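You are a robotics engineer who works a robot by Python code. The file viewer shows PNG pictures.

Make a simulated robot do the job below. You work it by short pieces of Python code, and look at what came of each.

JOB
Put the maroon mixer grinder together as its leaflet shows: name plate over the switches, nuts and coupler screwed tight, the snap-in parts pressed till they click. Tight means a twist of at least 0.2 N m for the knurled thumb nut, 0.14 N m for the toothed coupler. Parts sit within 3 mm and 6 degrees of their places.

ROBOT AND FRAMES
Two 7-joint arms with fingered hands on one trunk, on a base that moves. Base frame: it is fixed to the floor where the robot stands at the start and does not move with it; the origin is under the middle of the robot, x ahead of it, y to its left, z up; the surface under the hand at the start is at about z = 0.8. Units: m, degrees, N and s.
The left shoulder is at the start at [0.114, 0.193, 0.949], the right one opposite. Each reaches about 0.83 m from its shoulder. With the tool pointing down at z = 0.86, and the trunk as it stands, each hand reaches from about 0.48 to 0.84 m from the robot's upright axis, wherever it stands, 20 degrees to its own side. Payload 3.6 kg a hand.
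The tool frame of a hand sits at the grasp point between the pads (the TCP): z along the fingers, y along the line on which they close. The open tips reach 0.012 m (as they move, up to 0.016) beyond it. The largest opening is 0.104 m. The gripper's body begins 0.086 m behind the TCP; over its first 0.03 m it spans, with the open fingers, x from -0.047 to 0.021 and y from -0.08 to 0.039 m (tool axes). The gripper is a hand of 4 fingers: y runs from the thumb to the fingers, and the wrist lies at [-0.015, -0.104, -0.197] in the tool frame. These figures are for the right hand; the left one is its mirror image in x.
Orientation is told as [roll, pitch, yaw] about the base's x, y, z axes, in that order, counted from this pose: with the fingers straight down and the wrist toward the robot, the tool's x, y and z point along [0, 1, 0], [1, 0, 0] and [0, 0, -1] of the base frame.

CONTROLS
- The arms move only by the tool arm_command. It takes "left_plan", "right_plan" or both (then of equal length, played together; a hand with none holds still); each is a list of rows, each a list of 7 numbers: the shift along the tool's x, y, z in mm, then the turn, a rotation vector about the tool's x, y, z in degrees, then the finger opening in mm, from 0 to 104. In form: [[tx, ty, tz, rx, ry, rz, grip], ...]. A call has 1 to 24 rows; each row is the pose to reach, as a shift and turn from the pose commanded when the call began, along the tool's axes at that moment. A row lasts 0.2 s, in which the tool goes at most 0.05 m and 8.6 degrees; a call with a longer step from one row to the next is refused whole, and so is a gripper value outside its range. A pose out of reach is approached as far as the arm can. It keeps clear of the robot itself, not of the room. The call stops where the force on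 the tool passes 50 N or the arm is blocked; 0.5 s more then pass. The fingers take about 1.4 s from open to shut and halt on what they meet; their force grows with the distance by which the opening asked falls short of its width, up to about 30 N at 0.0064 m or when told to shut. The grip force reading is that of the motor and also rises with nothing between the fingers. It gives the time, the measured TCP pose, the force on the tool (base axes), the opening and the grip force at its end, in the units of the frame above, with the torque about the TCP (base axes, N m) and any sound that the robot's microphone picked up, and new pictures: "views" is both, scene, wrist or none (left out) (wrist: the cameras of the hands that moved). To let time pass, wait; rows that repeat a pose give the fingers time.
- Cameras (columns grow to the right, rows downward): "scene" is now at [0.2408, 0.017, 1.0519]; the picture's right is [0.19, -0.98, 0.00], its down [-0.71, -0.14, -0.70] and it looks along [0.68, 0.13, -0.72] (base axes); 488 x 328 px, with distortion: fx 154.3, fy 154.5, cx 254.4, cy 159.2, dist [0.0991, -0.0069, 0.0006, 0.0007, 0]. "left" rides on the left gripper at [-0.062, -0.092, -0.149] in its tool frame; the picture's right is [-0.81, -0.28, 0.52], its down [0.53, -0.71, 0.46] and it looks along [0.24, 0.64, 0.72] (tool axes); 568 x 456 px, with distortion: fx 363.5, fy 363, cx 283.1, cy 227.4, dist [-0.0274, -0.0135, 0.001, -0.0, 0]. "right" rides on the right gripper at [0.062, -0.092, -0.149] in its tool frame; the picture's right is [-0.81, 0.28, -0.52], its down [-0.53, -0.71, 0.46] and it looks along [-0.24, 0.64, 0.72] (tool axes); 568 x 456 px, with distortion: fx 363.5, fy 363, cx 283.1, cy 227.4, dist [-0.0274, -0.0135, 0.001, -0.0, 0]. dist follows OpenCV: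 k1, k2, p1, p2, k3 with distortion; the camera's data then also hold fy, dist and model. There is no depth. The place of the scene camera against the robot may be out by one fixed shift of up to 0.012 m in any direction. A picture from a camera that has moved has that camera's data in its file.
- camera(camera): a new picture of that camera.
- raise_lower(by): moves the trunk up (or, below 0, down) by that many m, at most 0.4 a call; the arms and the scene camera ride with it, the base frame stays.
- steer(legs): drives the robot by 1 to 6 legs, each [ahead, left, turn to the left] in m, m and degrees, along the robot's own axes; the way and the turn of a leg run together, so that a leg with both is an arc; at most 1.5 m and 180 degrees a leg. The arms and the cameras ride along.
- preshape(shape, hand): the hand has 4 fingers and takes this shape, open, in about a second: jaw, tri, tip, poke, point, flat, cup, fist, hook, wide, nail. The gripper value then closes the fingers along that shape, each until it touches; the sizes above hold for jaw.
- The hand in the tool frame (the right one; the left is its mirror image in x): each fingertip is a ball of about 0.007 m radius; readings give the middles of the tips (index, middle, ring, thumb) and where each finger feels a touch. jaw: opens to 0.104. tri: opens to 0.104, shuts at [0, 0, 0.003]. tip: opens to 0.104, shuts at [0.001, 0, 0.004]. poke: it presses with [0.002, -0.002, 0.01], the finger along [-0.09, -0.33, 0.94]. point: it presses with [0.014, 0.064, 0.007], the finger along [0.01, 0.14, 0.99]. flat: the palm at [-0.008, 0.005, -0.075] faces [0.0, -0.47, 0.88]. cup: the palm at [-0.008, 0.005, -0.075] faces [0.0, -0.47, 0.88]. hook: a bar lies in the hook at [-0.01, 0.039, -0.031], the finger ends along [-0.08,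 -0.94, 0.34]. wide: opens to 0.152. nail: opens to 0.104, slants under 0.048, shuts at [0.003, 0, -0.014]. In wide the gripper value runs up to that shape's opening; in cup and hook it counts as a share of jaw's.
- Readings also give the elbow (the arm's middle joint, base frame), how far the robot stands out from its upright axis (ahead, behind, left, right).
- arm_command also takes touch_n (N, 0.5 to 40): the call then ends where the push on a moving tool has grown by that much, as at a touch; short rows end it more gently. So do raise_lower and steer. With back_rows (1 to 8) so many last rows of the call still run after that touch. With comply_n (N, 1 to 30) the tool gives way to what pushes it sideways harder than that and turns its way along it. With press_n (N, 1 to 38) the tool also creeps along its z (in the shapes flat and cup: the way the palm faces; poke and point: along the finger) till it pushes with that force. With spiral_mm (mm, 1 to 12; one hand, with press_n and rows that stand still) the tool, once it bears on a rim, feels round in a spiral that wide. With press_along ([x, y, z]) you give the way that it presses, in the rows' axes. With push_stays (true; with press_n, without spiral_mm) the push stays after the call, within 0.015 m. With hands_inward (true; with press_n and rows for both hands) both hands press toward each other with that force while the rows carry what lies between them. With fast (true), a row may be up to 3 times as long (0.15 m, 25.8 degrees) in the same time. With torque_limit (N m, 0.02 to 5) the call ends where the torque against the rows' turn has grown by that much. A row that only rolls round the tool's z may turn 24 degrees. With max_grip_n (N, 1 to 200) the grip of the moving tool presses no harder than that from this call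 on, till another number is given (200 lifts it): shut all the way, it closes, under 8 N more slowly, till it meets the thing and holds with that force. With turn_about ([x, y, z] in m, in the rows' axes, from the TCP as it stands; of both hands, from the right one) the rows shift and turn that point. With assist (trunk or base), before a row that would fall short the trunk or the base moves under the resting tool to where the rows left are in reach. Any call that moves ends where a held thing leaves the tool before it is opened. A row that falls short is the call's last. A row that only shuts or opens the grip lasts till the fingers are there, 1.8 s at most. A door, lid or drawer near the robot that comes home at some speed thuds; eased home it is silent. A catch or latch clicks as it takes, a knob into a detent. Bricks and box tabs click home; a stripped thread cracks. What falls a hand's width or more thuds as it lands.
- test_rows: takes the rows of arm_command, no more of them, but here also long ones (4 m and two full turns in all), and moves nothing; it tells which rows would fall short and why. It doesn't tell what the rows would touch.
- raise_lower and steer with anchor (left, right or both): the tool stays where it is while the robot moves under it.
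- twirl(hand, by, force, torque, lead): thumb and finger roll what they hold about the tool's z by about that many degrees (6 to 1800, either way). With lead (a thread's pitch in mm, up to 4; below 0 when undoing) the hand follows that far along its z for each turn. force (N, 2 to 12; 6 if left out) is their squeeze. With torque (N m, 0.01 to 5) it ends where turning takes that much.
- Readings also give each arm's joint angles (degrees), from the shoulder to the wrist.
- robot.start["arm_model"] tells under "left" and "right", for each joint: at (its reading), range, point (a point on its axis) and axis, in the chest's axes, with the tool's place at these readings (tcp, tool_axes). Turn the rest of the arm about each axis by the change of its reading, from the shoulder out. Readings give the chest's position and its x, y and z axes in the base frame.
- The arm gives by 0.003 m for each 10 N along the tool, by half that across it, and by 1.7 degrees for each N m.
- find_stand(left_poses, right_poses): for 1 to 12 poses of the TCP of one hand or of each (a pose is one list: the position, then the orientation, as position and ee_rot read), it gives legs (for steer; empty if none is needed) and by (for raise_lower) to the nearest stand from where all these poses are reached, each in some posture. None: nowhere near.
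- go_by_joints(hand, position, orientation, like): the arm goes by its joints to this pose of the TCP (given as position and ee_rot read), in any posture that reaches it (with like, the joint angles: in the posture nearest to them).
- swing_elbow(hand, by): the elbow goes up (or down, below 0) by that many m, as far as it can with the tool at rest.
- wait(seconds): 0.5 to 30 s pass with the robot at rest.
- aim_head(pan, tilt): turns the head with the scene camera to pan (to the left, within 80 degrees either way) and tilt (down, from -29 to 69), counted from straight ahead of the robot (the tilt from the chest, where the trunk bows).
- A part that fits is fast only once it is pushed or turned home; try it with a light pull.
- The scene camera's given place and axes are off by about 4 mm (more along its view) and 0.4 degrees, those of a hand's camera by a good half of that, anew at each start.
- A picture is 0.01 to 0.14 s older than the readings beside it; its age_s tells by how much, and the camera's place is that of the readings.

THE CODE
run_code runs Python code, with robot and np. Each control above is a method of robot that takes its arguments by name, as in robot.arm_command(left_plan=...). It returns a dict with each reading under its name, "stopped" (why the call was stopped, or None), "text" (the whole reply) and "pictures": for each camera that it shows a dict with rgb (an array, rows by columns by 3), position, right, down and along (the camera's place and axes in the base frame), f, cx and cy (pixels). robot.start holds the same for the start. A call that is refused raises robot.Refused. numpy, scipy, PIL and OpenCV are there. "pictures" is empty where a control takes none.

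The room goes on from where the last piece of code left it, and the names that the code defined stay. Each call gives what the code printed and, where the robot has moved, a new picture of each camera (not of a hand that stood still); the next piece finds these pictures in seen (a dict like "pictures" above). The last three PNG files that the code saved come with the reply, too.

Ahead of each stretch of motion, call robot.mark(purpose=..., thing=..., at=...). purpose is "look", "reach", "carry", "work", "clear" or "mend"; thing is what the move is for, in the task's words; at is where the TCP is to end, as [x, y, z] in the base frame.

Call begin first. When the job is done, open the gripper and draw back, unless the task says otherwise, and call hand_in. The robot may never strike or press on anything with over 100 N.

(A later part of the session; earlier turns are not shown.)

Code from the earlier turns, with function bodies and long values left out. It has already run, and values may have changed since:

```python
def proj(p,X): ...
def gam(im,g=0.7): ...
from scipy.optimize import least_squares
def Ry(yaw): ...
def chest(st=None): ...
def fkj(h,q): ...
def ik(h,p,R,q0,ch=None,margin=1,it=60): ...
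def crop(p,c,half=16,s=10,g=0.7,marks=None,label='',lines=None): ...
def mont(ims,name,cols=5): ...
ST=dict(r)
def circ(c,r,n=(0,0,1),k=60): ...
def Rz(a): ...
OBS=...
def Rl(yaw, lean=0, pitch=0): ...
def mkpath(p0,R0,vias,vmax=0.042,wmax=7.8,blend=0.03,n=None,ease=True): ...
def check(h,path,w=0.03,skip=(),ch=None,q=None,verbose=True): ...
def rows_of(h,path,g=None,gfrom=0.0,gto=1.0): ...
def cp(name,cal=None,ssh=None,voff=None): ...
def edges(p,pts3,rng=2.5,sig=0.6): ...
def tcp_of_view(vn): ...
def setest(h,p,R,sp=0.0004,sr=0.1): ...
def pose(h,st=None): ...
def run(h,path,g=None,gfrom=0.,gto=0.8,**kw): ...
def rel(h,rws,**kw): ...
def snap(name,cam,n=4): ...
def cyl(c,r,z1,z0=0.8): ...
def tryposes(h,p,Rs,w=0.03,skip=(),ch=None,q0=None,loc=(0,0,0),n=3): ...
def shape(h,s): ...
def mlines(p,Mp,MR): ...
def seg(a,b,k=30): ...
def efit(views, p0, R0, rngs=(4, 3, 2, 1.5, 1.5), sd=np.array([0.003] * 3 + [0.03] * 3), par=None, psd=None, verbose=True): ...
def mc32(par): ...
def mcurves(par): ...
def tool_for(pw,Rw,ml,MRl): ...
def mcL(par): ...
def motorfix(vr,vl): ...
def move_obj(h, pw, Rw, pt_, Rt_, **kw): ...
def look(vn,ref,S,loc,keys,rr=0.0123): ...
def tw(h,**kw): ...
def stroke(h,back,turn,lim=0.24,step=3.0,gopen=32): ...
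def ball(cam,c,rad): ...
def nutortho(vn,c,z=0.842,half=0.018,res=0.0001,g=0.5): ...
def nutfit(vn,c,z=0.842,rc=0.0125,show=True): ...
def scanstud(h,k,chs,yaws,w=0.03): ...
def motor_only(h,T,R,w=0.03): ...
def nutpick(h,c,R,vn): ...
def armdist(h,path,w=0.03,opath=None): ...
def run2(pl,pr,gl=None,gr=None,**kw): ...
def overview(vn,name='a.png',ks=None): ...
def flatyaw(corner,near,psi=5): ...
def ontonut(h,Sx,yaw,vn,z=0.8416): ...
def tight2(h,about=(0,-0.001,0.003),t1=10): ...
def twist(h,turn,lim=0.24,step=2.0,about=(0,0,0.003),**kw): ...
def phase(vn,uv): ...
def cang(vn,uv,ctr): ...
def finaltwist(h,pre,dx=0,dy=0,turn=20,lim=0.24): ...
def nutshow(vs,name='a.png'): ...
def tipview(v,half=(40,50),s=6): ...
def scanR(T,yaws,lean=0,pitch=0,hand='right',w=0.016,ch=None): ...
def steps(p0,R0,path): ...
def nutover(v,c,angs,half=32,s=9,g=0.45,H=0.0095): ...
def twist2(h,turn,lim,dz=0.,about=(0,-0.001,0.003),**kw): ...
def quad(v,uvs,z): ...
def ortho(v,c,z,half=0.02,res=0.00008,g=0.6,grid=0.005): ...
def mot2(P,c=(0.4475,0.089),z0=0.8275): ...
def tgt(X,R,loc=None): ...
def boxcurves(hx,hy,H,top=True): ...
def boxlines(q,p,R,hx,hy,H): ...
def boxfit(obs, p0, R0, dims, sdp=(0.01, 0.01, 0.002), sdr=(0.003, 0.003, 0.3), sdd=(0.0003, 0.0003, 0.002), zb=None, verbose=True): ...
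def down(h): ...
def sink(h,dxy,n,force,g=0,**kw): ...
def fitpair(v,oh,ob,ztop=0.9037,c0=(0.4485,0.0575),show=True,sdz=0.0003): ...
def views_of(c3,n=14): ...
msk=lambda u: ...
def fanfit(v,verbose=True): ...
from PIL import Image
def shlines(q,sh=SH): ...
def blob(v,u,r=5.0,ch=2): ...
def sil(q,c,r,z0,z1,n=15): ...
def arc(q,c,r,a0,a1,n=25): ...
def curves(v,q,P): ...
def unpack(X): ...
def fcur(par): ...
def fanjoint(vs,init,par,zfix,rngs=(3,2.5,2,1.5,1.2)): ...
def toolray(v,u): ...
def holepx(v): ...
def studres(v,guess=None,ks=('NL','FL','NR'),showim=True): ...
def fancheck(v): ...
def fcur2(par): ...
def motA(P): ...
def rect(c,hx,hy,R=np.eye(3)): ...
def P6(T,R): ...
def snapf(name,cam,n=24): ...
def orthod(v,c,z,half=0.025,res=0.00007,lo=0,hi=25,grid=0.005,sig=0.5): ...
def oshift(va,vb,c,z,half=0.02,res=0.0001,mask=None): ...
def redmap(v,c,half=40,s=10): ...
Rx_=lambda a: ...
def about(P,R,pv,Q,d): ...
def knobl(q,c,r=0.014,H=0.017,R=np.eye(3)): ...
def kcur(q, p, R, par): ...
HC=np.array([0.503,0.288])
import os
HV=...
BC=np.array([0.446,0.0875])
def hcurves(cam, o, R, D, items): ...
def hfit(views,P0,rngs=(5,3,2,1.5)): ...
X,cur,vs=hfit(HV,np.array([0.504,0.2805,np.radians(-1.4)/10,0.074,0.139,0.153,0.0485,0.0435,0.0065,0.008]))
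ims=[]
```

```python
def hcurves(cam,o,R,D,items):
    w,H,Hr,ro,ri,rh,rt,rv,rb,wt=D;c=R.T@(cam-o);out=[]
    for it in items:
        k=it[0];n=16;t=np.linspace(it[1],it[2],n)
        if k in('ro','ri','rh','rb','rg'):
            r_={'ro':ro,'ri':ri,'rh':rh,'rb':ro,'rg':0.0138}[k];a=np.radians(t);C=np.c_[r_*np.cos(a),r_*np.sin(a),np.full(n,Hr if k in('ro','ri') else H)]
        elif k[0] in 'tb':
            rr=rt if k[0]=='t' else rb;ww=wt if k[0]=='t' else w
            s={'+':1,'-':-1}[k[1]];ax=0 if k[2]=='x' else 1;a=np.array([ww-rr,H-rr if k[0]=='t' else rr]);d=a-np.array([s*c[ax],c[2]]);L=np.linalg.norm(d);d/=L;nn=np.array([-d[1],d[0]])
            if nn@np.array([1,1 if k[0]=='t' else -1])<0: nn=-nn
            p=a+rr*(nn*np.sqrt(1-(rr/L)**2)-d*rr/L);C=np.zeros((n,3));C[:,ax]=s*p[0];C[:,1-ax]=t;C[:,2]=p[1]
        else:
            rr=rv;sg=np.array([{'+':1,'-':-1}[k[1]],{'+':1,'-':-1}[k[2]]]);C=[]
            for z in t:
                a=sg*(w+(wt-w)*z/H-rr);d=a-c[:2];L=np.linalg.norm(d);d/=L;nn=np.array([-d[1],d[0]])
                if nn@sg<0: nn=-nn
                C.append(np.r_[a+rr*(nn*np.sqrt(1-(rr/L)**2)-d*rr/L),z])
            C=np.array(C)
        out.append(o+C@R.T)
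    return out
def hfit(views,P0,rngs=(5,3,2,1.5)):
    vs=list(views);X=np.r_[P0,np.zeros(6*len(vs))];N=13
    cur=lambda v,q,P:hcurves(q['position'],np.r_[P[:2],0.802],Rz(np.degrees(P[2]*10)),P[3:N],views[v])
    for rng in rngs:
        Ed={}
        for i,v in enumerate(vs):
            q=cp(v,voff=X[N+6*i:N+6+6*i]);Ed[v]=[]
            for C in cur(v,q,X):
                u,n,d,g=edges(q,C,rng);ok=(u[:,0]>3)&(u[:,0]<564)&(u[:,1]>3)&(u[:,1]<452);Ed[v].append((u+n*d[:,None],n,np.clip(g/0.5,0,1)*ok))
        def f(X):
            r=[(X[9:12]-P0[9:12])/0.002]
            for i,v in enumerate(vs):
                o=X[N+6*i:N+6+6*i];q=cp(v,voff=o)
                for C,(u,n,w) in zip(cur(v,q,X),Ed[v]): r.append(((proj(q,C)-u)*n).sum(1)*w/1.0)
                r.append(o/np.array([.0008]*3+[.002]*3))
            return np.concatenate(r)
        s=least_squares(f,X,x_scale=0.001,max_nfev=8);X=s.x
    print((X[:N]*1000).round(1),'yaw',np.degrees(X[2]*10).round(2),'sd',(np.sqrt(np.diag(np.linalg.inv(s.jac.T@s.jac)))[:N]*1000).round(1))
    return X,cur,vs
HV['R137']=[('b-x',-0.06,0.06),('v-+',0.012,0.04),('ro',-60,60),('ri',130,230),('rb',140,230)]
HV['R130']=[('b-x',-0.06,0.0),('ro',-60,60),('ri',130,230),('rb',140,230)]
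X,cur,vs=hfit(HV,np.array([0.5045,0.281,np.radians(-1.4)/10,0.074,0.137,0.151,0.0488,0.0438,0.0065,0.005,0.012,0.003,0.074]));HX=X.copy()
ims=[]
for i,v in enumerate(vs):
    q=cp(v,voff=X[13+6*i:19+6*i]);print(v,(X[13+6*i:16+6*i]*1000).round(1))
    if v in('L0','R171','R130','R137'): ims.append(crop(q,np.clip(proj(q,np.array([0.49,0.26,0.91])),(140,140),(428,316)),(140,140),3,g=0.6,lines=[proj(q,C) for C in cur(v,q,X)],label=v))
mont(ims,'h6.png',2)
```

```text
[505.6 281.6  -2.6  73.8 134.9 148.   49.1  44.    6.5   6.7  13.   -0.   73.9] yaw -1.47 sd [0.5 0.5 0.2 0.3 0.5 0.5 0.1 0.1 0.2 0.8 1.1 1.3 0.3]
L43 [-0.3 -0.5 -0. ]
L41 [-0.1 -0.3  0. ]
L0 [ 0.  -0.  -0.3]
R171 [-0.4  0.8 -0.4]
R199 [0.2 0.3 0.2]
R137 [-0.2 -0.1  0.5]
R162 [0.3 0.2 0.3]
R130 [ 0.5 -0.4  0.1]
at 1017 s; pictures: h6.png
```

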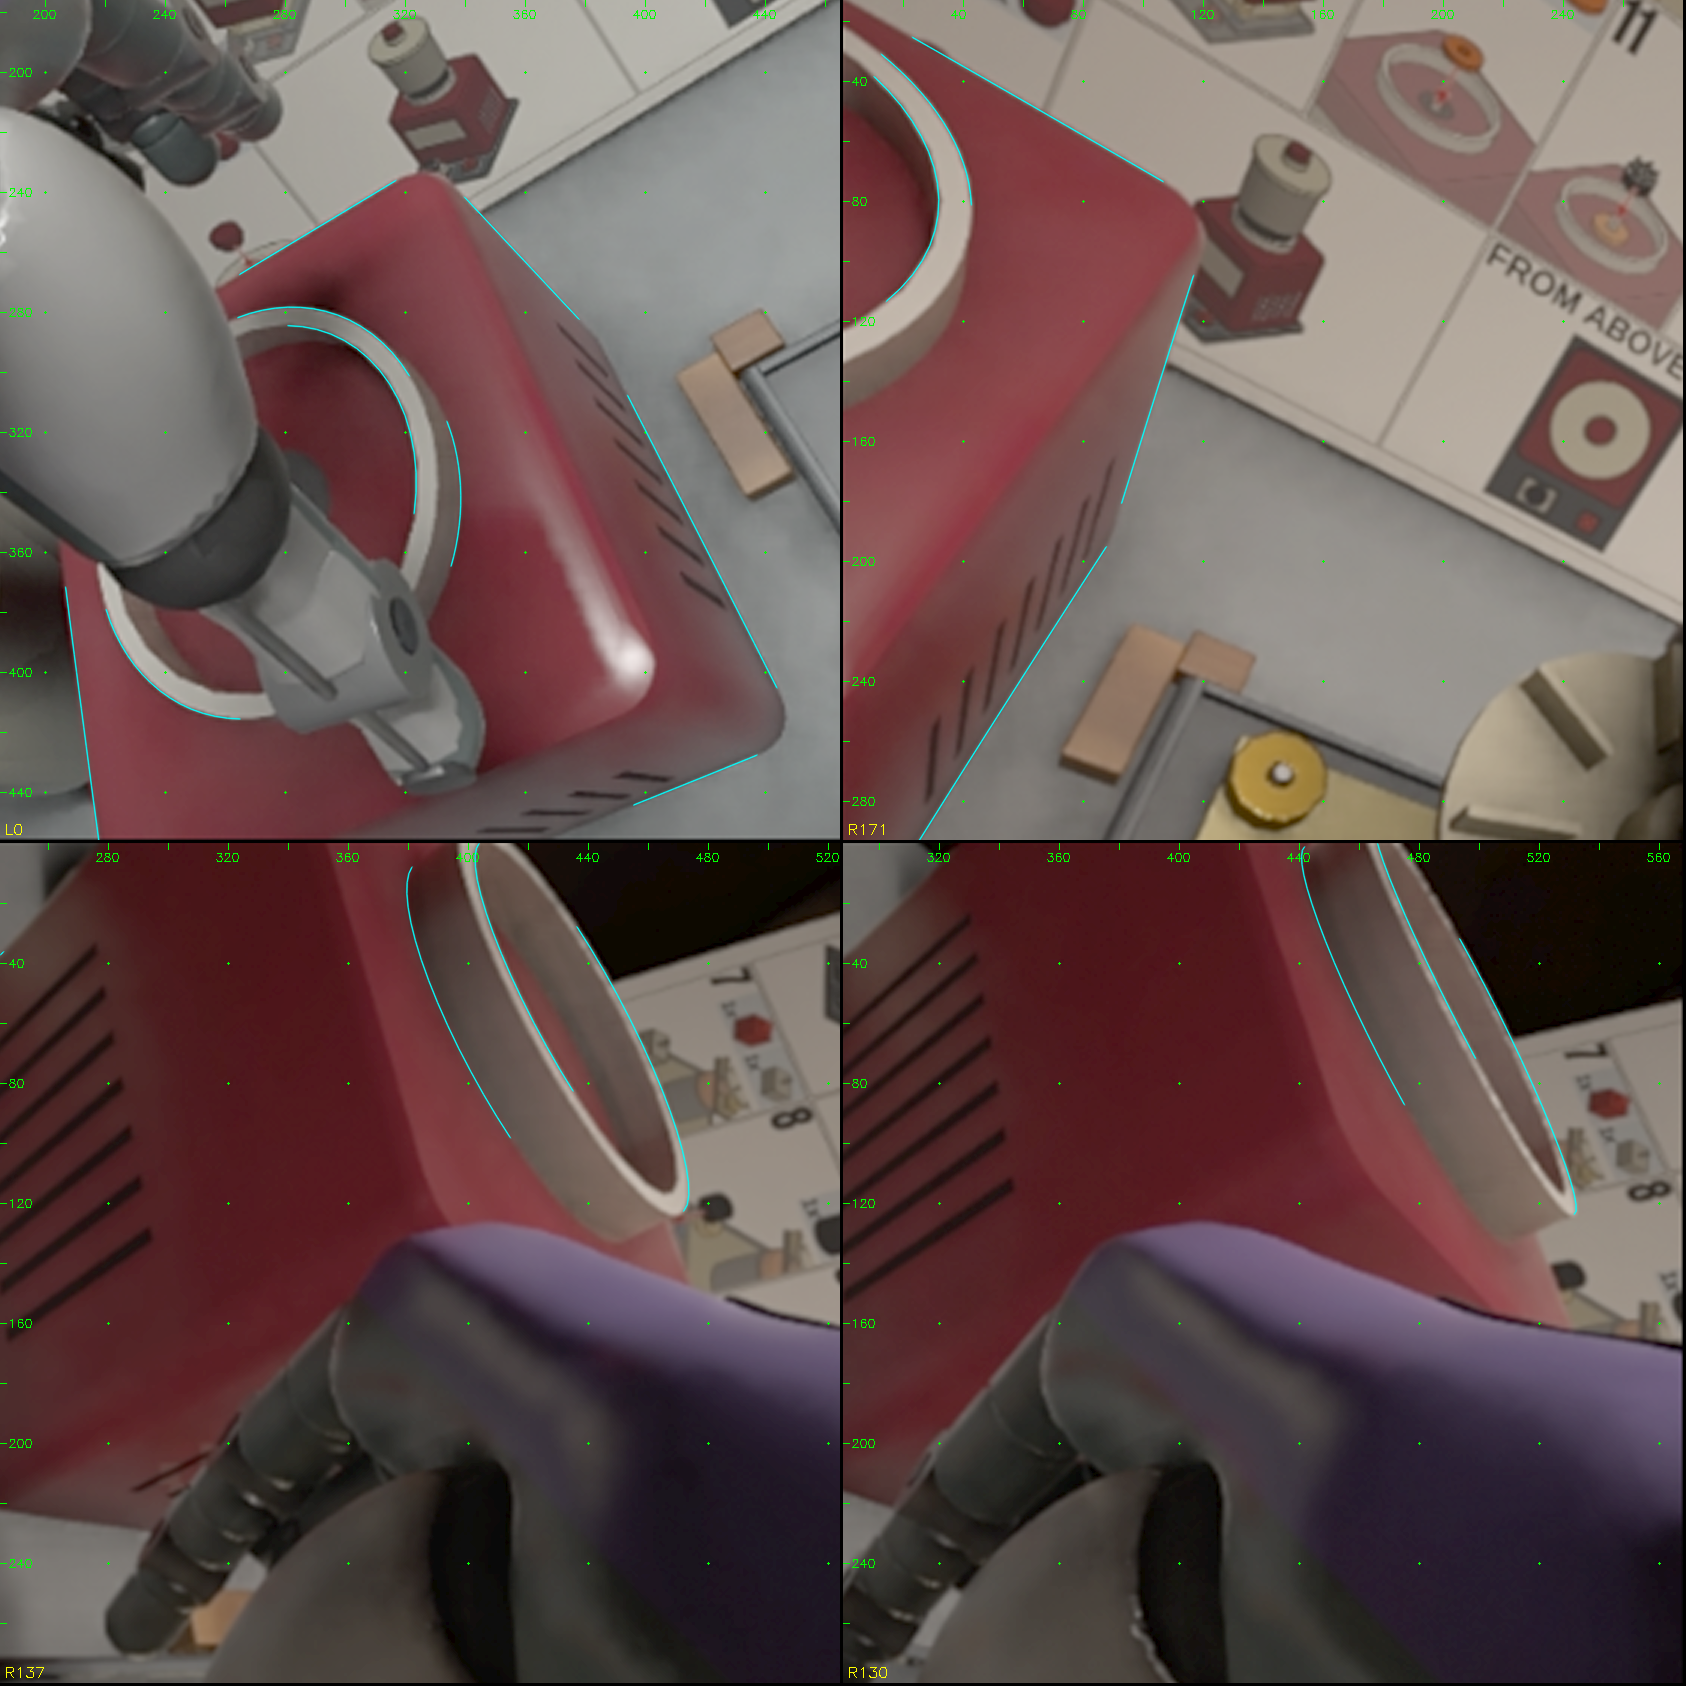

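```python
HD=HX[3:13].copy();HO=np.r_[HX[:2],0.802];HY=np.degrees(HX[2]*10)
def scanq(hand,T,yaws,ch=None,q0=None,pitch=0,lean=0):
    ch=ch or chest();c,C=ch;out=[]
    for y in yaws:
        q=np.array(ST[hand+'_joint angles'] if q0 is None else q0,float);P,Rt,_,_=fkj(hand,q)
        for pp,RR in mkpath(c+C@P,C@Rt,[(np.array(T)+[0,0,0.05],Rl(y/2,lean,pitch)),(np.array(T),Rl(y,lean,pitch))],vmax=0.08,wmax=15,ease=False): q,ep,er=ik(hand,pp,RR,q,ch,margin=0)
        out.append('%d:%s'%(y,'ok' if ep<1 and er<1 else '%.0f/%.0f'%(ep,er)))
    return ' '.join(out)
ys=range(-135,136,15)
for hand in ('left','right'):
    for T in ((0.5056,0.2816,0.948),(0.5056,0.2816,1.13),(0.4454,0.0877,1.13),(0.4454,0.0877,0.96)):
        print(hand,T,scanq(hand,T,ys))
```

```text
left (0.5056, 0.2816, 0.948) -135:ok -120:ok -105:ok -90:ok -75:ok -60:ok -45:ok -30:ok -15:ok 0:ok 15:ok 30:ok 45:ok 60:ok 75:ok 90:ok 105:ok 120:ok 135:ok
left (0.5056, 0.2816, 1.13) -135:6/2 -120:ok -105:ok -90:ok -75:ok -60:ok -45:ok -30:ok -15:ok 0:ok 15:ok 30:ok 45:ok 60:ok 75:ok 90:ok 105:ok 120:ok 135:ok
left (0.4454, 0.0877, 1.13) -135:ok -120:ok -105:ok -90:ok -75:ok -60:ok -45:ok -30:ok -15:ok 0:ok 15:ok 30:ok 45:ok 60:ok 75:ok 90:ok 105:ok 120:ok 135:4/1
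left (0.4454, 0.0877, 0.96) -135:ok -120:ok -105:ok -90:ok -75:ok -60:ok -45:ok -30:ok -15:ok 0:ok 15:ok 30:ok 45:ok 60:ok 75:ok 90:ok 105:ok 120:ok 135:8/6
right (0.5056, 0.2816, 0.948) -135:107/33 -120:124/29 -105:97/30 -90:131/25 -75:100/25 -60:103/21 -45:76/18 -30:98/15 -15:88/12 0:41/7 15:41/5 30:17/2 45:ok 60:ok 75:33/11 90:86/27 105:189/45 120:61/14 135:73/17
right (0.5056, 0.2816, 1.13) -135:113/33 -120:99/35 -105:99/36 -90:112/34 -75:101/31 -60:82/26 -45:81/23 -30:85/20 -15:70/16 0:51/10 15:30/6 30:22/5 45:11/3 60:7/2 75:10/14 90:26/25 105:35/39 120:63/49 135:185/73
right (0.4454, 0.0877, 1.13) -135:21/8 -120:19/8 -105:15/6 -90:9/3 -75:ok -60:ok -45:ok -30:ok -15:ok 0:ok 15:ok 30:ok 45:ok 60:ok 75:ok 90:22/17 105:44/33 120:61/44 135:114/41
right (0.4454, 0.0877, 0.96) -135:6/2 -120:6/2 -105:3/1 -90:ok -75:ok -60:ok -45:ok -30:ok -15:ok 0:ok 15:ok 30:ok 45:ok 60:ok 75:ok 90:35/16 105:137/37 120:ok 135:ok
at 1017 s; pictures: none, as the robot has not moved
```

```python
OBS['knob']=cyl((0.3408,0.1118),0.0145,0.851,0.83)
def fakecam(hand,P,R):
    q=dict(cp('R199' if hand=='right' else 'L43'));P0_,R0_=tcp_of_view('R199' if hand=='right' else 'L43');M=R@R0_.T
    q['position']=P+M@(q['position']-P0_)
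    for k in('right','down','along'): q[k]=M@q[k]
    return q
BC=np.array([0.4454,0.0877,0.8137])
pts=np.array([[0.371,0.162,0.82],[0.371,0.088,0.82],[0.371,0.0135,0.82],[0.445,0.0135,0.82],[0.519,0.0135,0.82],[0.371,0.0135,0.95],[0.519,0.0135,0.95]])
for T,y,ln,pt in (((0.40,-0.11,0.87),30,0,0),((0.39,-0.10,0.87),45,0,0),((0.38,-0.09,0.88),60,0,0),((0.41,-0.11,0.87),30,15,0),((0.39,-0.10,0.88),45,0,-15),((0.37,-0.08,0.87),45,15,0)):
    q=fakecam('right',np.array(T),Rl(y,ln,pt));print(T,y,ln,pt,q['position'].round(3),proj(q,pts).round(0).astype(int).tolist())
    tryposes('right',T,[(y,ln,pt)],0.04,skip=())
```

```text
(0.4, -0.11, 0.87) 30 0 0 [ 0.29  -0.103  1.017] [[-17, -6], [29, 75], [87, 170], [190, 144], [260, 127], [138, -53], [361, -11]]
(30, 0, 0) err 0 0 [(0.054, 'table', 12), (0.121, 'nNR', 0), (0.122, 'motor', 0)] [ 119.   52. -109.  139. -140.   61. -109.]
(0.39, -0.1, 0.87) 45 0 0 [ 0.282 -0.121  1.017] [[105, 10], [127, 80], [155, 165], [248, 163], [316, 161], [240, -22], [430, 47]]
(45, 0, 0) err 0 0 [(0.054, 'table', 12), (0.104, 'nNR', 0), (0.107, 'motor', 0)] [ 124.   53. -113.  137. -134.   49. -125.]
(0.38, -0.09, 0.88) 60 0 0 [ 0.281 -0.139  1.027] [[194, 50], [199, 109], [205, 185], [290, 199], [355, 211], [305, 37], [477, 119]]
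(60, 0, 0) err 0 0 [(0.064, 'table', 12), (0.092, 'nNR', 0), (0.098, 'motor', 0)] [ 130.   52. -117.  135. -121.   39. -145.]
(0.41, -0.11, 0.87) 30 15 0 [ 0.32  -0.138  1.028] [[-2, 84], [39, 144], [90, 216], [188, 177], [260, 148], [53, 8], [311, -10]]
(30, 15, 0) err 0 0 [(0.051, 'table', 13), (0.121, 'motor', 0), (0.122, 'nNR', 0)] [ 118.   60. -108.  132. -128.   42. -118.]
(0.39, -0.1, 0.88) 45 0 -15 [ 0.257 -0.146  0.999] [[79, 72], [102, 129], [132, 203], [219, 205], [280, 206], [225, 27], [373, 98]]
(45, 0, -15) err 0 0 [(0.072, 'table', 12), (0.108, 'nNR', 0), (0.114, 'motor', 0)] [ 119.   62. -117.  142. -161.   40. -113.]
(0.37, -0.08, 0.87) 45 15 0 [ 0.291 -0.13   1.028] [[144, 85], [170, 141], [203, 212], [290, 194], [358, 179], [239, 34], [446, 44]]
(45, 15, 0) err 0 0 [(0.051, 'table', 13), (0.083, 'nNR', 0), (0.088, 'motor', 0)] [ 121.   56. -113.  133. -121.   37. -130.]
at 1017 s; pictures: none, as the robot has not moved
```

```python
h='right'
P_,R_=pose(h);setest(h,P_-[0,-0.0005,0.0042],Ry(0),0.0015,0.3)
robot.mark(purpose='clear',thing='black knob',at=[0.385,-0.10,0.875])
r=rel(h,[[0,0,-5,0,0,0,0],[0,0,-5,0,0,0,42]])
P_,R_=pose(h)
vr=[(P_+[-0.002,0,0.035],R_),(np.array([0.335,-0.02,0.89]),Ry(15)),(np.array([0.385,-0.10,0.875]),Ry(42))]
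Pl,Rl_=pose('left');vl=[(np.array([0.5056,0.30,1.04]),Ry(-100))]
pl=mkpath(Pl,Rl_,vl);n=len(pl);pr=mkpath(P_,R_,vr,n=n,blend=0.03)
check('right',pr,0.042,skip=('table',));check('left',pl,0.10);print(min(armdist('left',pl,0.1,pr)))
print(robot.test_rows(left_plan=rows_of('left',pl,100),right_plan=rows_of('right',pr,42))['text'].split('time_s')[0])
```

```text
t 1018.2 right [0.3392, 0.1123, 0.8429] [0.1, -0.1, 0.0] F [-0.4, 0.3, -0.7] T [-0.02, 0.02, -0.02] w 0.0433 gf 0.1 q [103, -6, -100, 114, -141, 107, -64] el [ 0.36 -0.16  1.05]
   est [0.3398 0.1127 0.8437] [ 0.07 -0.07  0.  ]
check right 15 rows; unreach [(8, 3, 1), (9, 3, 1), (10, 2, 0)] clear [(0.005, 'knob', 'row0', 's0'), (0.013, 'sw', 'row0', 's12'), (0.021, 'nNL', 'row0', 's0')] q [ 120.   54. -108.  140. -136.   54. -122.]
check left 15 rows; unreach [] clear [(0.034, 'lwall', 'row4', 's16'), (0.077, 'housing', 'row14', 's0'), (0.097, 'jar', 'row14', 's4')] q [ 127.   58.  -83.   66.  126. -101.  -83.]
(np.float64(0.145), 22, 10)
right hand would fall short: row 9, 10 (row 9: joint 4 at its end (1 is at the shoulder); short by 0.008 m and 2.0 degrees; another posture of the arm reaches the last pose; with assist the robot looks for a place from which the rows are in reach)
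left fingertips at the last pose, as now bent (base frame): [[0.501, 0.276, 1.037], [0.514, 0.302, 1.087], [0.531, 0.302, 1.095], [0.51, 0.324, 1.036]]
right fingertips at the last pose, as now bent (base frame): [[0.401, -0.075, 0.871], [0.412, -0.087, 0.871], [0.397, -0.123, 0.931], [0.364, -0.119, 0.872]]
at 1018 s; pictures: scene, right
```

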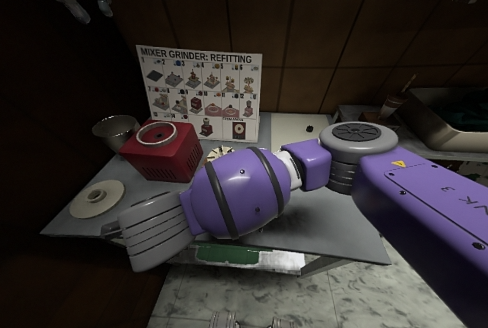

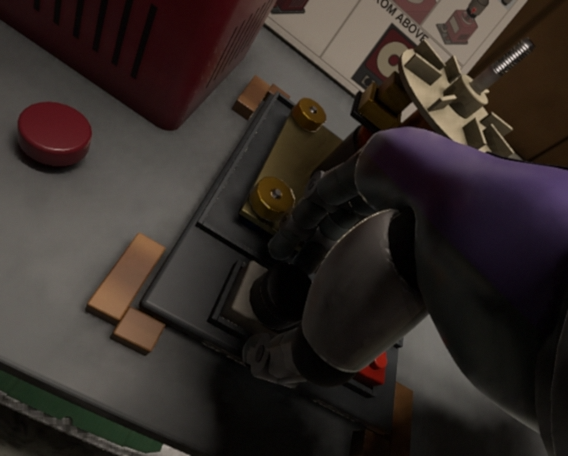

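```python
vr=[(P_+[-0.002,0,0.035],R_),(np.array([0.352,-0.015,0.89]),Ry(5)),(np.array([0.402,-0.10,0.875]),Ry(40))]
pr=mkpath(P_,R_,vr,n=n,blend=0.03);check('right',pr,0.042,skip=('table',))
tr=robot.test_rows(left_plan=rows_of('left',pl,100),right_plan=rows_of('right',pr,42))['text'].split('\n')[0];print(tr)
assert 'every row' in tr
robot.mark(purpose='reach',thing='maroon housing',at=[0.5056,0.2816,0.948])
r=run2(pl,pr,100,42)
q=snap('L44','left',6);snap('R203','right',6);snap('S24','scene',4)
Image.fromarray(gam(q['rgb'],0.5)).resize((1136,912),Image.LANCZOS).save('a.png')
```

```text
check right 15 rows; unreach [] clear [(0.005, 'knob', 'row0', 's0'), (0.014, 'sw', 'row0', 's12'), (0.021, 'nNL', 'row0', 's0')] q [ 117.   54. -104.  137. -134.   56. -124.]
every row is in reach
t 1021.7 left [0.5049, 0.3, 1.0399] [0.0, 0.0, -100.0] F [-0.6, -0.7, 0.1] T [-0.01, 0.0, 0.04] w 0.0958 gf 0.1 q [126, 58, -81, 66, 125, -102, -83] el [0.26 0.41 1.17]
t 1021.7 right [0.4027, -0.0988, 0.8749] [0.1, 0.1, 39.9] F [-0.3, -0.3, 0.1] T [-0.01, -0.02, 0.01] w 0.0433 gf 0.0 q [129, 50, -117, 136, -135, 50, -116] el [ 0.29 -0.45  1.17]
at 1022 s; pictures: scene, right, left, a.png
```

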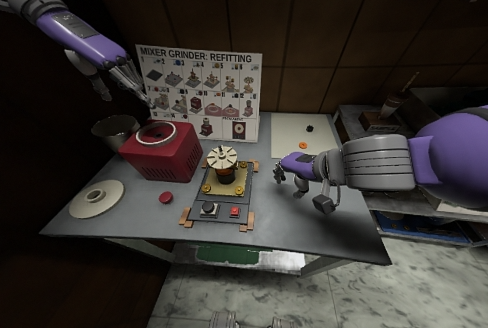

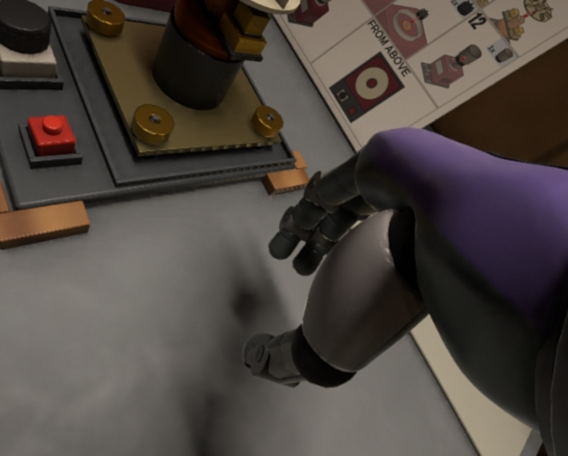

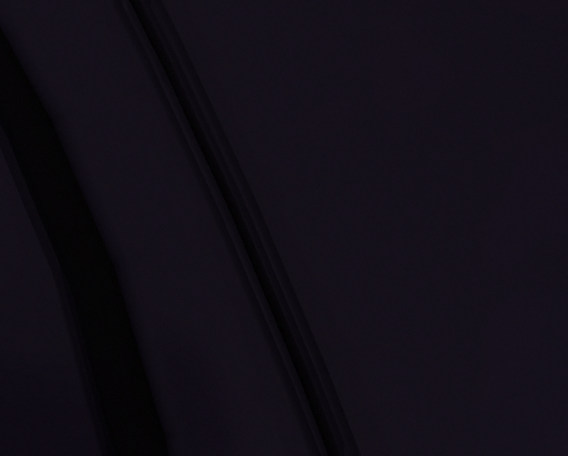

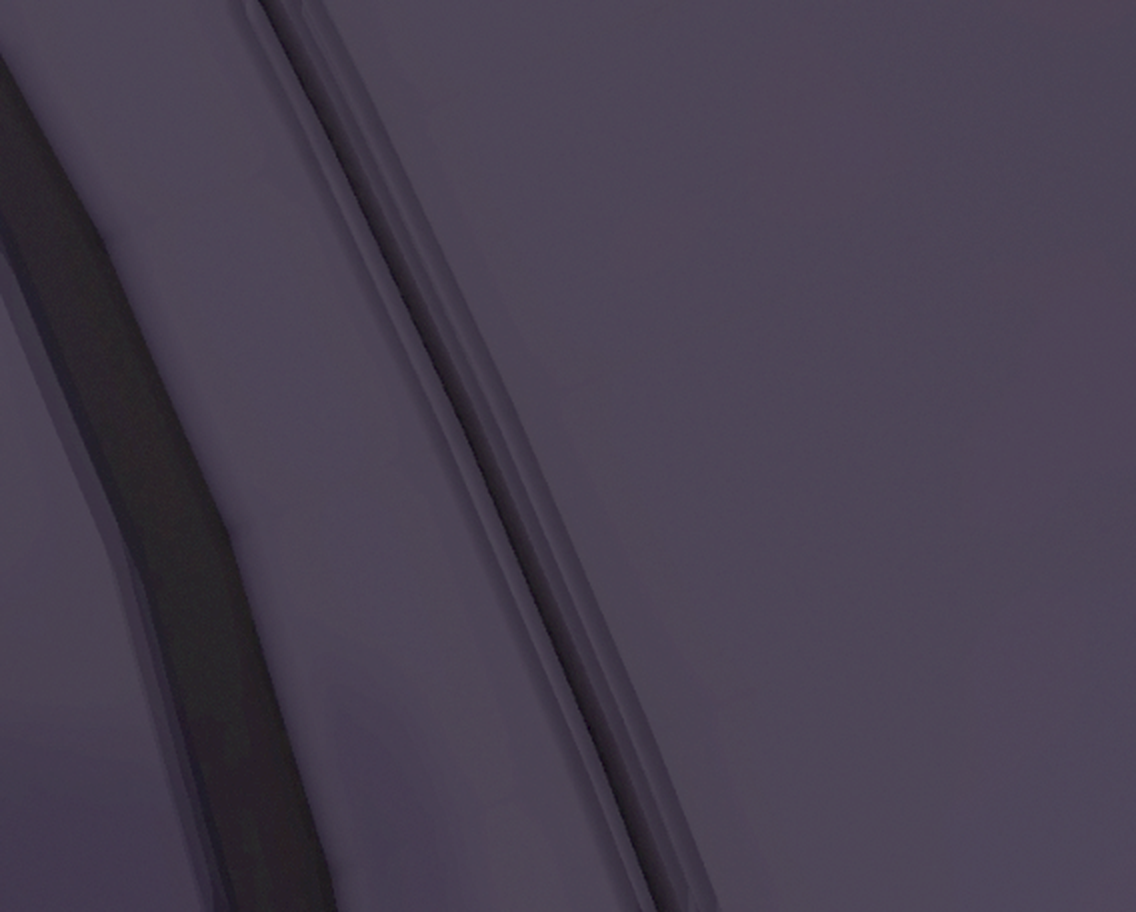

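```python
h='left'
LH=np.array([0.005,0,0.003])   # ring centre in the left tool frame
def hp_(c,yaw,z): R=Ry(yaw);return (tgt(np.r_[c[:2],z],R,LH),R)
for y0 in (-100,-115):
  for turn in (91.5,181.5):
    y1=y0+turn
    pa=[hp_(HO,y0,0.9445),hp_(HO,y0,1.04),hp_(HO,y0,1.135),hp_((0.49,0.23),y0+45,1.135),hp_((0.475,0.18),y0+91.5,1.135),hp_((0.46,0.13),(y0+91.5+y1)/2,1.135),hp_(BC,y1,1.135),hp_(BC,y1,1.05),hp_(BC,y1,0.956)]
    full=mkpath(*pose(h),pa,blend=0,ease=False);check(h,full,0.098,skip=('housing','motor'));print(min(armdist(h,full,0.098)))
    print(y0,turn,robot.test_rows(left_plan=rows_of(h,pa,100))['text'].split('\n')[0])
```

```text
check left 26 rows; unreach [] clear [(0.04, 'jar', 'row1', 's4'), (0.04, 'lwall', 'row14', 's16'), (0.053, 'brR', 'row25', 's0')] q [ 133.   52. -102.  136.   58.  -75.   81.]
(np.float64(0.135), 11, 11)
-100 91.5 every row is in reach
check left 35 rows; unreach [] clear [(0.035, 'brR', 'row34', 's4'), (0.036, 'brL', 'row34', 's0'), (0.039, 'jar', 'row1', 's4')] q [ 146.   19. -119.  110.   98. -100.  163.]
(np.float64(0.079), 5, 2)
-100 181.5 left hand would fall short: row 7, 8, 9 (row 7: joint 1, 6, 7 at its end (1 is at the shoulder); short by 0.009 m and 71.0 degrees; another posture of the arm reaches the last pose; with assist the robot looks for a place from which the rows are in reach)
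check left 26 rows; unreach [] clear [(0.039, 'jar', 'row1', 's4'), (0.045, 'lwall', 'row15', 's16'), (0.048, 'brR', 'row25', 's0')] q [ 152.   53. -124.  135.   62.  -52.   69.]
(np.float64(0.135), 1, 2)
-115 91.5 every row is in reach
check left 35 rows; unreach [] clear [(0.036, 'brR', 'row34', 's4'), (0.037, 'brL', 'row34', 's0'), (0.038, 'jar', 'row1', 's4')] q [ 153.   19. -124.  116.   93.  -91.  153.]
(np.float64(0.08), 5, 2)
-115 181.5 every row is in reach
at 1022 s; pictures: scene
```

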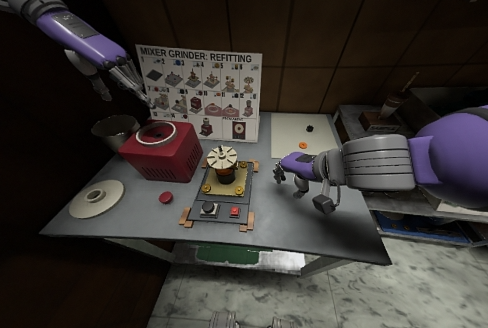

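```python
shape(h,'wide')
y0=-120
pa=mkpath(*pose(h),[hp_(HO,y0,0.975),hp_(HO,y0,0.963)],vmax=0.025,blend=0.01)
check(h,pa,0.11,skip=('housing',))
tr=robot.test_rows(left_plan=rows_of(h,pa,110))['text'].split('\n')[0];print(tr);assert 'every row' in tr
r=run(h,pa,110,gto=0.7);print(r['left_fingertips'])
q=snap('S25','scene',8);P_,R_=pose(h);ft=np.array(r['left_fingertips']);W=P_+ft@R_.T;print(W.round(4),np.linalg.norm(W[:,:2]-HO[:2],axis=1).round(4))
mont([crop(q,(152,130),(45,40),9,g=0.5,lines=[proj(q,circ(np.r_[HO[:2],0.95],0.049))]+[ball(q,w,0.007) for w in W])],'a.png',1)
```

```text
t 1022.6 left [0.505, 0.2999, 1.0402] [0.0, 0.1, -99.9] F [-0.1, -0.2, -0.9] T [0.0, 0.0, 0.0] w 0.1505 gf 0.1 q [126, 58, -81, 66, 125, -102, -83] el [0.26 0.41 1.17]
[[-0.0055, 0.0821, -0.0129], [0.0121, 0.081, -0.0123], [0.0283, 0.0794, -0.0138], [0.0015, -0.0825, -0.0135]]
check left 5 rows; unreach [] clear [(0.04, 'jar', 'row4', 's4'), (0.067, 'lwall', 'row0', 's24'), (0.094, 'motor', 'row4', 's13')] q [ 118.   53.  -84.   65.  123. -105. -103.]
every row is in reach
t 1024.1 left [0.5008, 0.285, 0.9644] [0.0, 0.0, -119.9] F [-1.0, 0.4, -0.6] T [0.0, 0.02, 0.01] w 0.112 gf 6.4 q [118, 53, -84, 64, 123, -105, -103] el [0.28 0.39 1.14]
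   est [0.5011 0.2844 0.9655] [   0.      0.   -119.96]
[[-0.0061, 0.0602, 0.0009], [0.011, 0.0609, 0.0023], [0.0269, 0.0625, -0.0017], [0.0001, -0.0611, -0.0001]]
[[0.4658 0.2353 0.9646]
 [0.4802 0.2262 0.9632]
 [0.4932 0.2168 0.9672]
 [0.5317 0.3373 0.9656]] [0.0611 0.061  0.066  0.0615]
at 1024 s; pictures: scene, left, a.png
```

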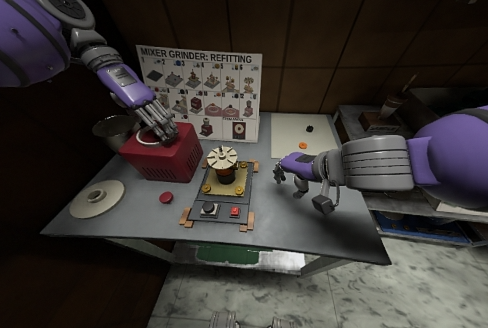

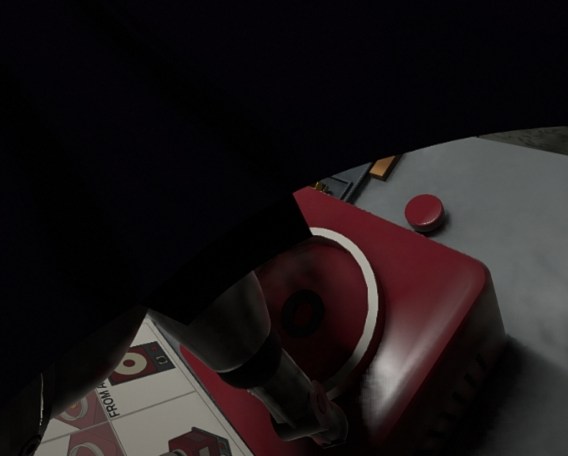

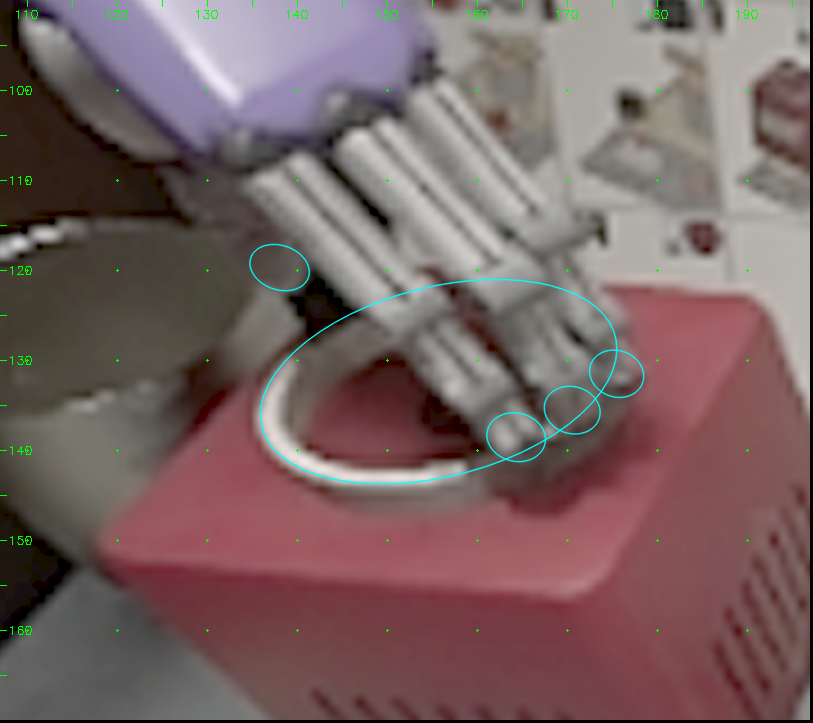

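```python
q=snapf('L45','left',10);P_,R_=tcp_of_view('L45');ft=np.array(ST['left_fingertips'])
Lh=[proj(q,C) for C in hcurves(q['position'],HO,Rz(HY),HD,[('ro',60,250),('rh',0,360),('b+y',-0.06,0.06),('t-x',-0.06,0.06),('v-+',0.01,0.12)])]
mont([crop(q,(380,330),(170,125),4,g=0.4,lines=Lh+[ball(q,P_+R_@ft[3],0.007)])],'a.png',1)
```

```text
at 1024 s; pictures: a.png
```

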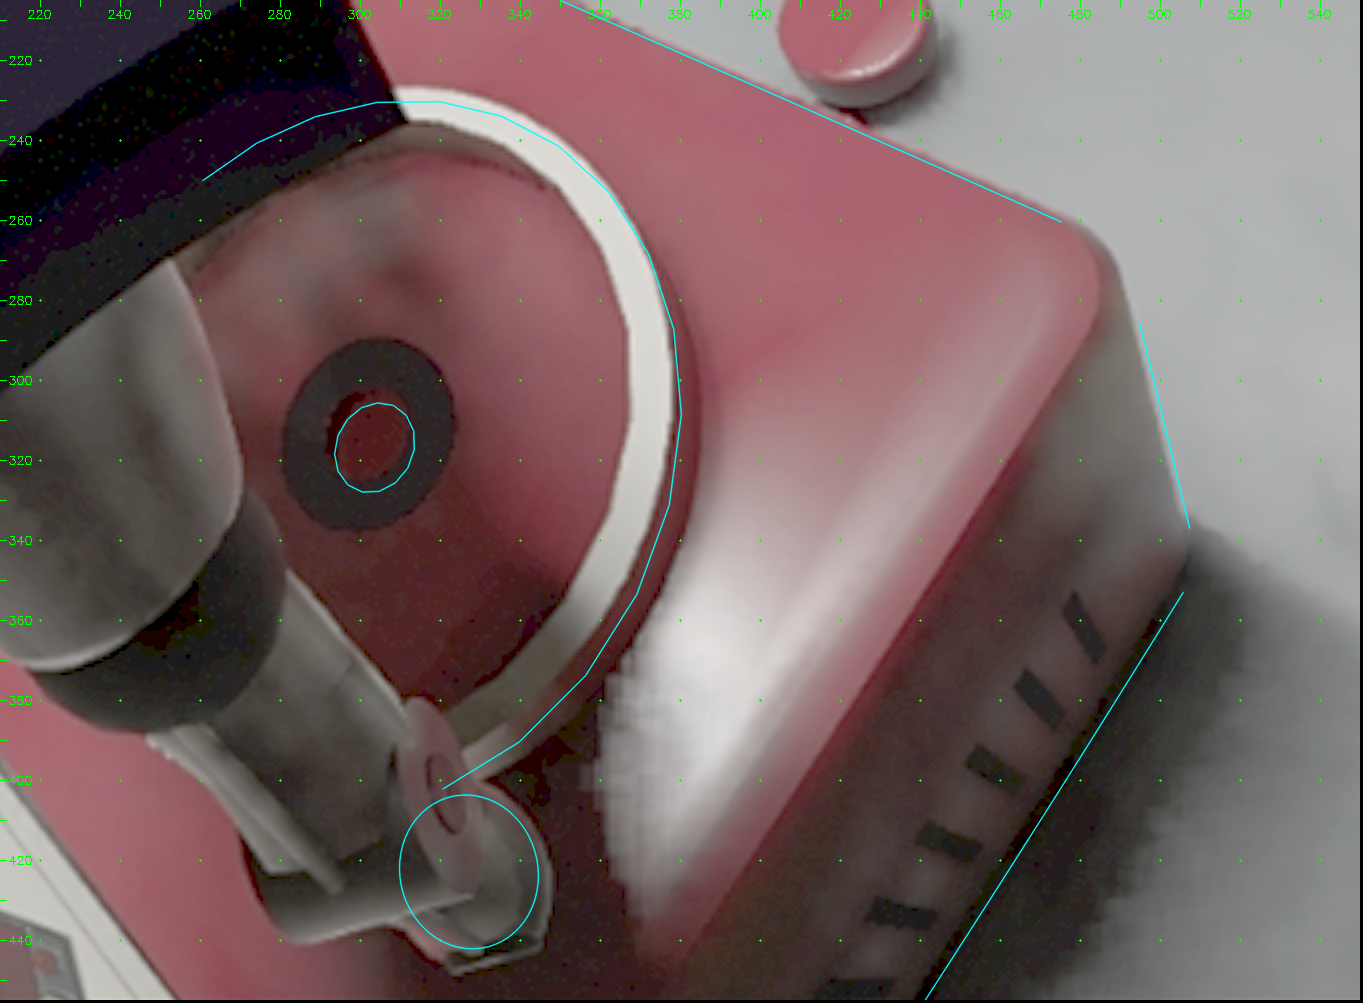

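```python
P_,R_=pose(h);T=hp_(HO,y0,0.9445)[0]
pa=[(np.r_[T[:2],z],Ry(y0)) for z in (0.959,0.954,0.951,0.949,0.9475,0.946,0.9445,0.943)]
r=run(h,pa,108,touch_n=2.5);print(r['left_fingertips'])
q=snapf('L46','left',6);P_,R_=tcp_of_view('L46');ft=np.array(ST['left_fingertips']);W=P_+ft@R_.T;print(W.round(4),np.linalg.norm(W[:,:2]-HO[:2],axis=1).round(4))
Lh=[proj(q,C) for C in hcurves(q['position'],HO,Rz(HY),HD,[('ro',60,250),('rh',0,360),('b+y',-0.06,0.06),('t-x',-0.06,0.06),('v-+',0.01,0.12)])]
mont([crop(q,(360,330),(170,125),3,g=0.4,lines=Lh+[ball(q,P_+R_@ft[3],0.007)])],'a.png',1)
```

```text
STOP: stopped in row 8 (left hand): the force on the tool changed by as much as was asked; the commanded pose now lies on the row's line, as far along as the tool got
t 1026.3 left [0.5, 0.2843, 0.9457] [0.0, -0.4, -119.9] F [0.3, 1.8, 1.8] T [-0.11, 0.01, -0.01] w 0.1085 gf 0.0 q [116, 53, -84, 64, 122, -103, -104] el [0.28 0.39 1.14]
  >> left_touch: [-, [0.0086, 0.0639, 0.0115], -, -]
   est [0.501  0.2842 0.9457] [   0.     -0.1  -119.98]
[[-0.0056, 0.0609, 0.002], [0.0102, 0.0608, 0.0034], [0.0263, 0.0623, -0.0019], [0.0001, -0.0611, -0.0001]]
[[0.4657 0.2342 0.9445]
 [0.4794 0.2264 0.9431]
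 [0.4926 0.2171 0.9484]
 [0.5316 0.337  0.9463]] [0.062  0.0611 0.0658 0.0612]
at 1026 s; pictures: scene, left, a.png
```

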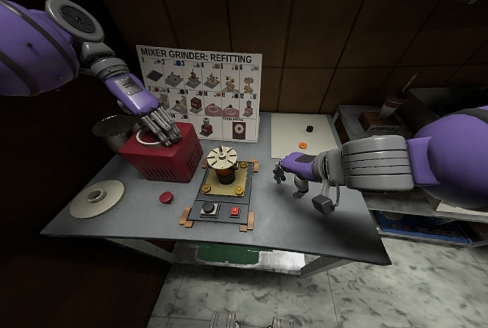

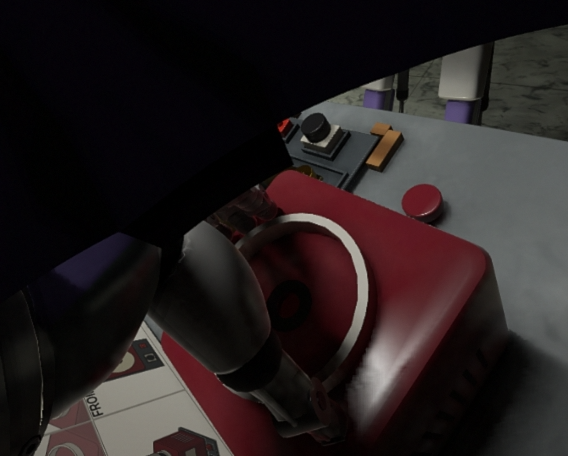

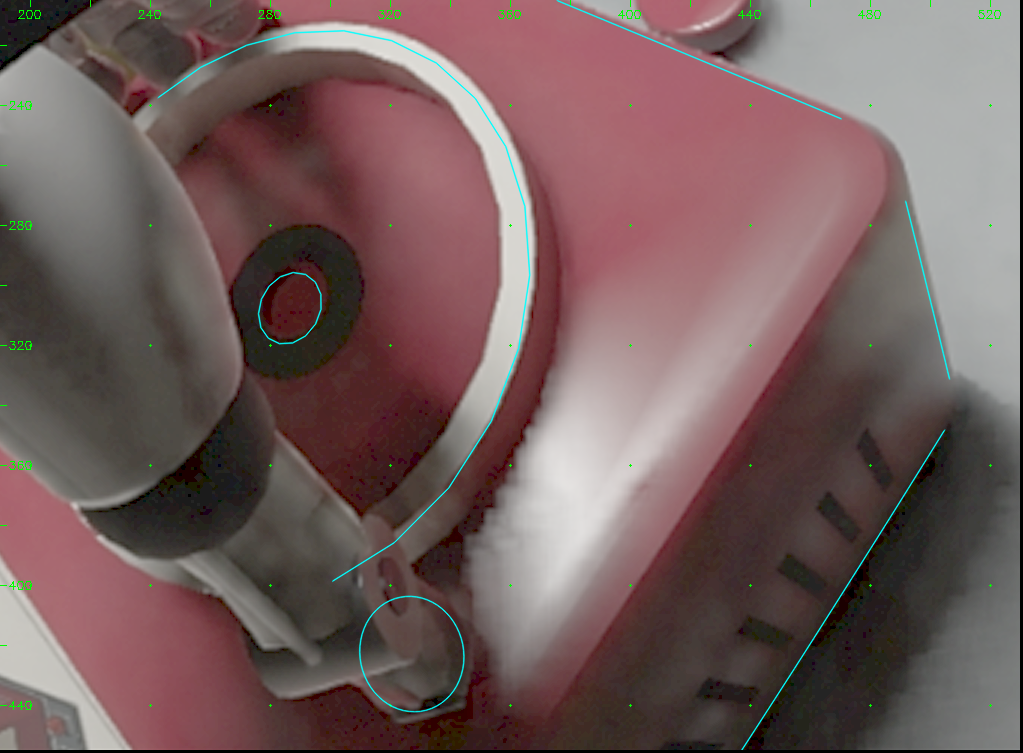

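```python
r=rel(h,[[0,0.3,0.3,-1.0,0,0,106],[0,0.3,0.3,-1.0,0,0,0]],max_grip_n=200);print(r['left_fingertips'])
q=snapf('L47','left',6);P_,R_=tcp_of_view('L47');ft=np.array(ST['left_fingertips']);W=P_+ft@R_.T;print(W.round(4),np.linalg.norm(W[:,:2]-HO[:2],axis=1).round(4))
Lh=[proj(q,C) for C in hcurves(q['position'],HO,Rz(HY),HD,[('ro',60,250),('rh',0,360),('b+y',-0.06,0.06),('t-x',-0.06,0.06),('v-+',0.01,0.12)])]
mont([crop(q,(360,330),(170,125),3,g=0.4,lines=Lh+[ball(q,P_+R_@ft[3],0.007)])],'a.png',1)
```

```text
t 1027.4 left [0.5013, 0.283, 0.947] [-0.1, -0.7, -120.0] F [-1.2, -2.1, 3.6] T [0.26, -0.19, -0.04] w 0.0908 gf 29.5 q [116, 53, -84, 64, 123, -103, -104] el [0.28 0.39 1.13]
  >> left_touch: [[-0.0056, 0.0475, 0.0003], [0.0093, 0.051, 0.0059], [0.0255, 0.0454, -0.0006], [0.0001, -0.0474, -0.0014]]
   est [0.5009 0.2838 0.9463] [  -0.02   -1.05 -119.98]
[[-0.0061, 0.0511, 0.0043], [0.0113, 0.0543, 0.0037], [0.0265, 0.0494, 0.0007], [0.0006, -0.0527, 0.003]]
[[0.47   0.2423 0.943 ]
 [0.4835 0.2308 0.9437]
 [0.4991 0.2275 0.9466]
 [0.5277 0.3288 0.9425]] [0.0531 0.0554 0.0545 0.0521]
at 1027 s; pictures: scene, left, a.png
```

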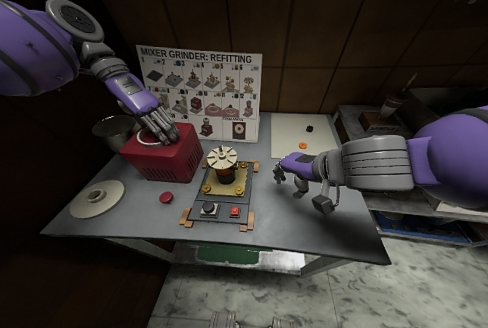

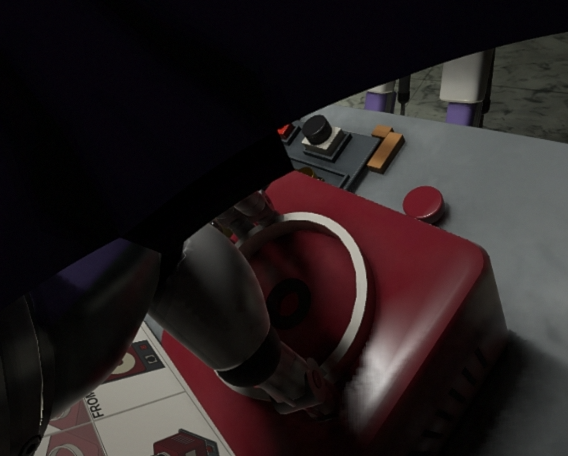

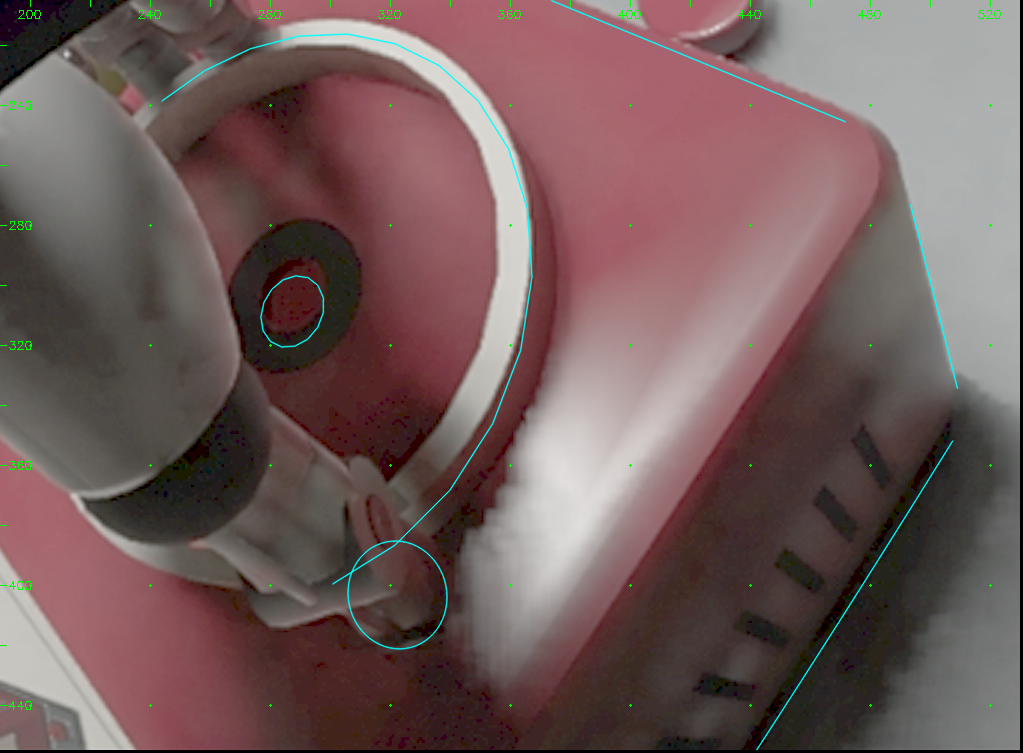

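```python
robot.mark(purpose='carry',thing='maroon housing',at=[0.4454,0.0877,0.958])
P_,R_=pose(h)
r=run(h,[(P_+[0,0,z],R_) for z in (0.003,0.008,0.014,0.02,0.02,0.02,0.02)],0);print(r['left_fingertips'])
q=snapf('L48','left',6);snap('S26','scene',6)
P_,R_=tcp_of_view('L48');P7,R7=tcp_of_view('L47');M=R_@R7.T
Lh=[proj(q,C) for C in hcurves(q['position'],P_+M@(HO-P7),M@Rz(HY),HD,[('ro',60,250),('rh',0,360),('b+y',-0.06,0.06),('t-x',-0.06,0.06),('v-+',0.01,0.12)])]
mont([crop(q,(360,330),(170,125),3,g=0.4,lines=Lh)],'a.png',1)
```

```text
t 1028.8 left [0.5017, 0.2824, 0.9658] [-0.3, -1.0, -119.9] F [0.4, -0.6, -2.4] T [0.0, 0.0, 0.02] w 0.0901 gf 30.0 q [117, 52, -82, 63, 123, -106, -103] el [0.28 0.39 1.14]
  >> left_touch: [[-0.0059, 0.0476, 0.0009], [0.0093, 0.0507, 0.0043], [0.0259, 0.0443, 0.0009], [-0.0012, -0.0477, -0.0017]]
   est [0.501  0.2834 0.9663] [  -0.08   -1.   -119.97]
[[-0.0061, 0.0511, 0.0043], [0.0105, 0.0536, 0.0033], [0.0274, 0.0486, 0.0011], [0.0006, -0.0527, 0.003]]
at 1029 s; pictures: scene, left, a.png
```

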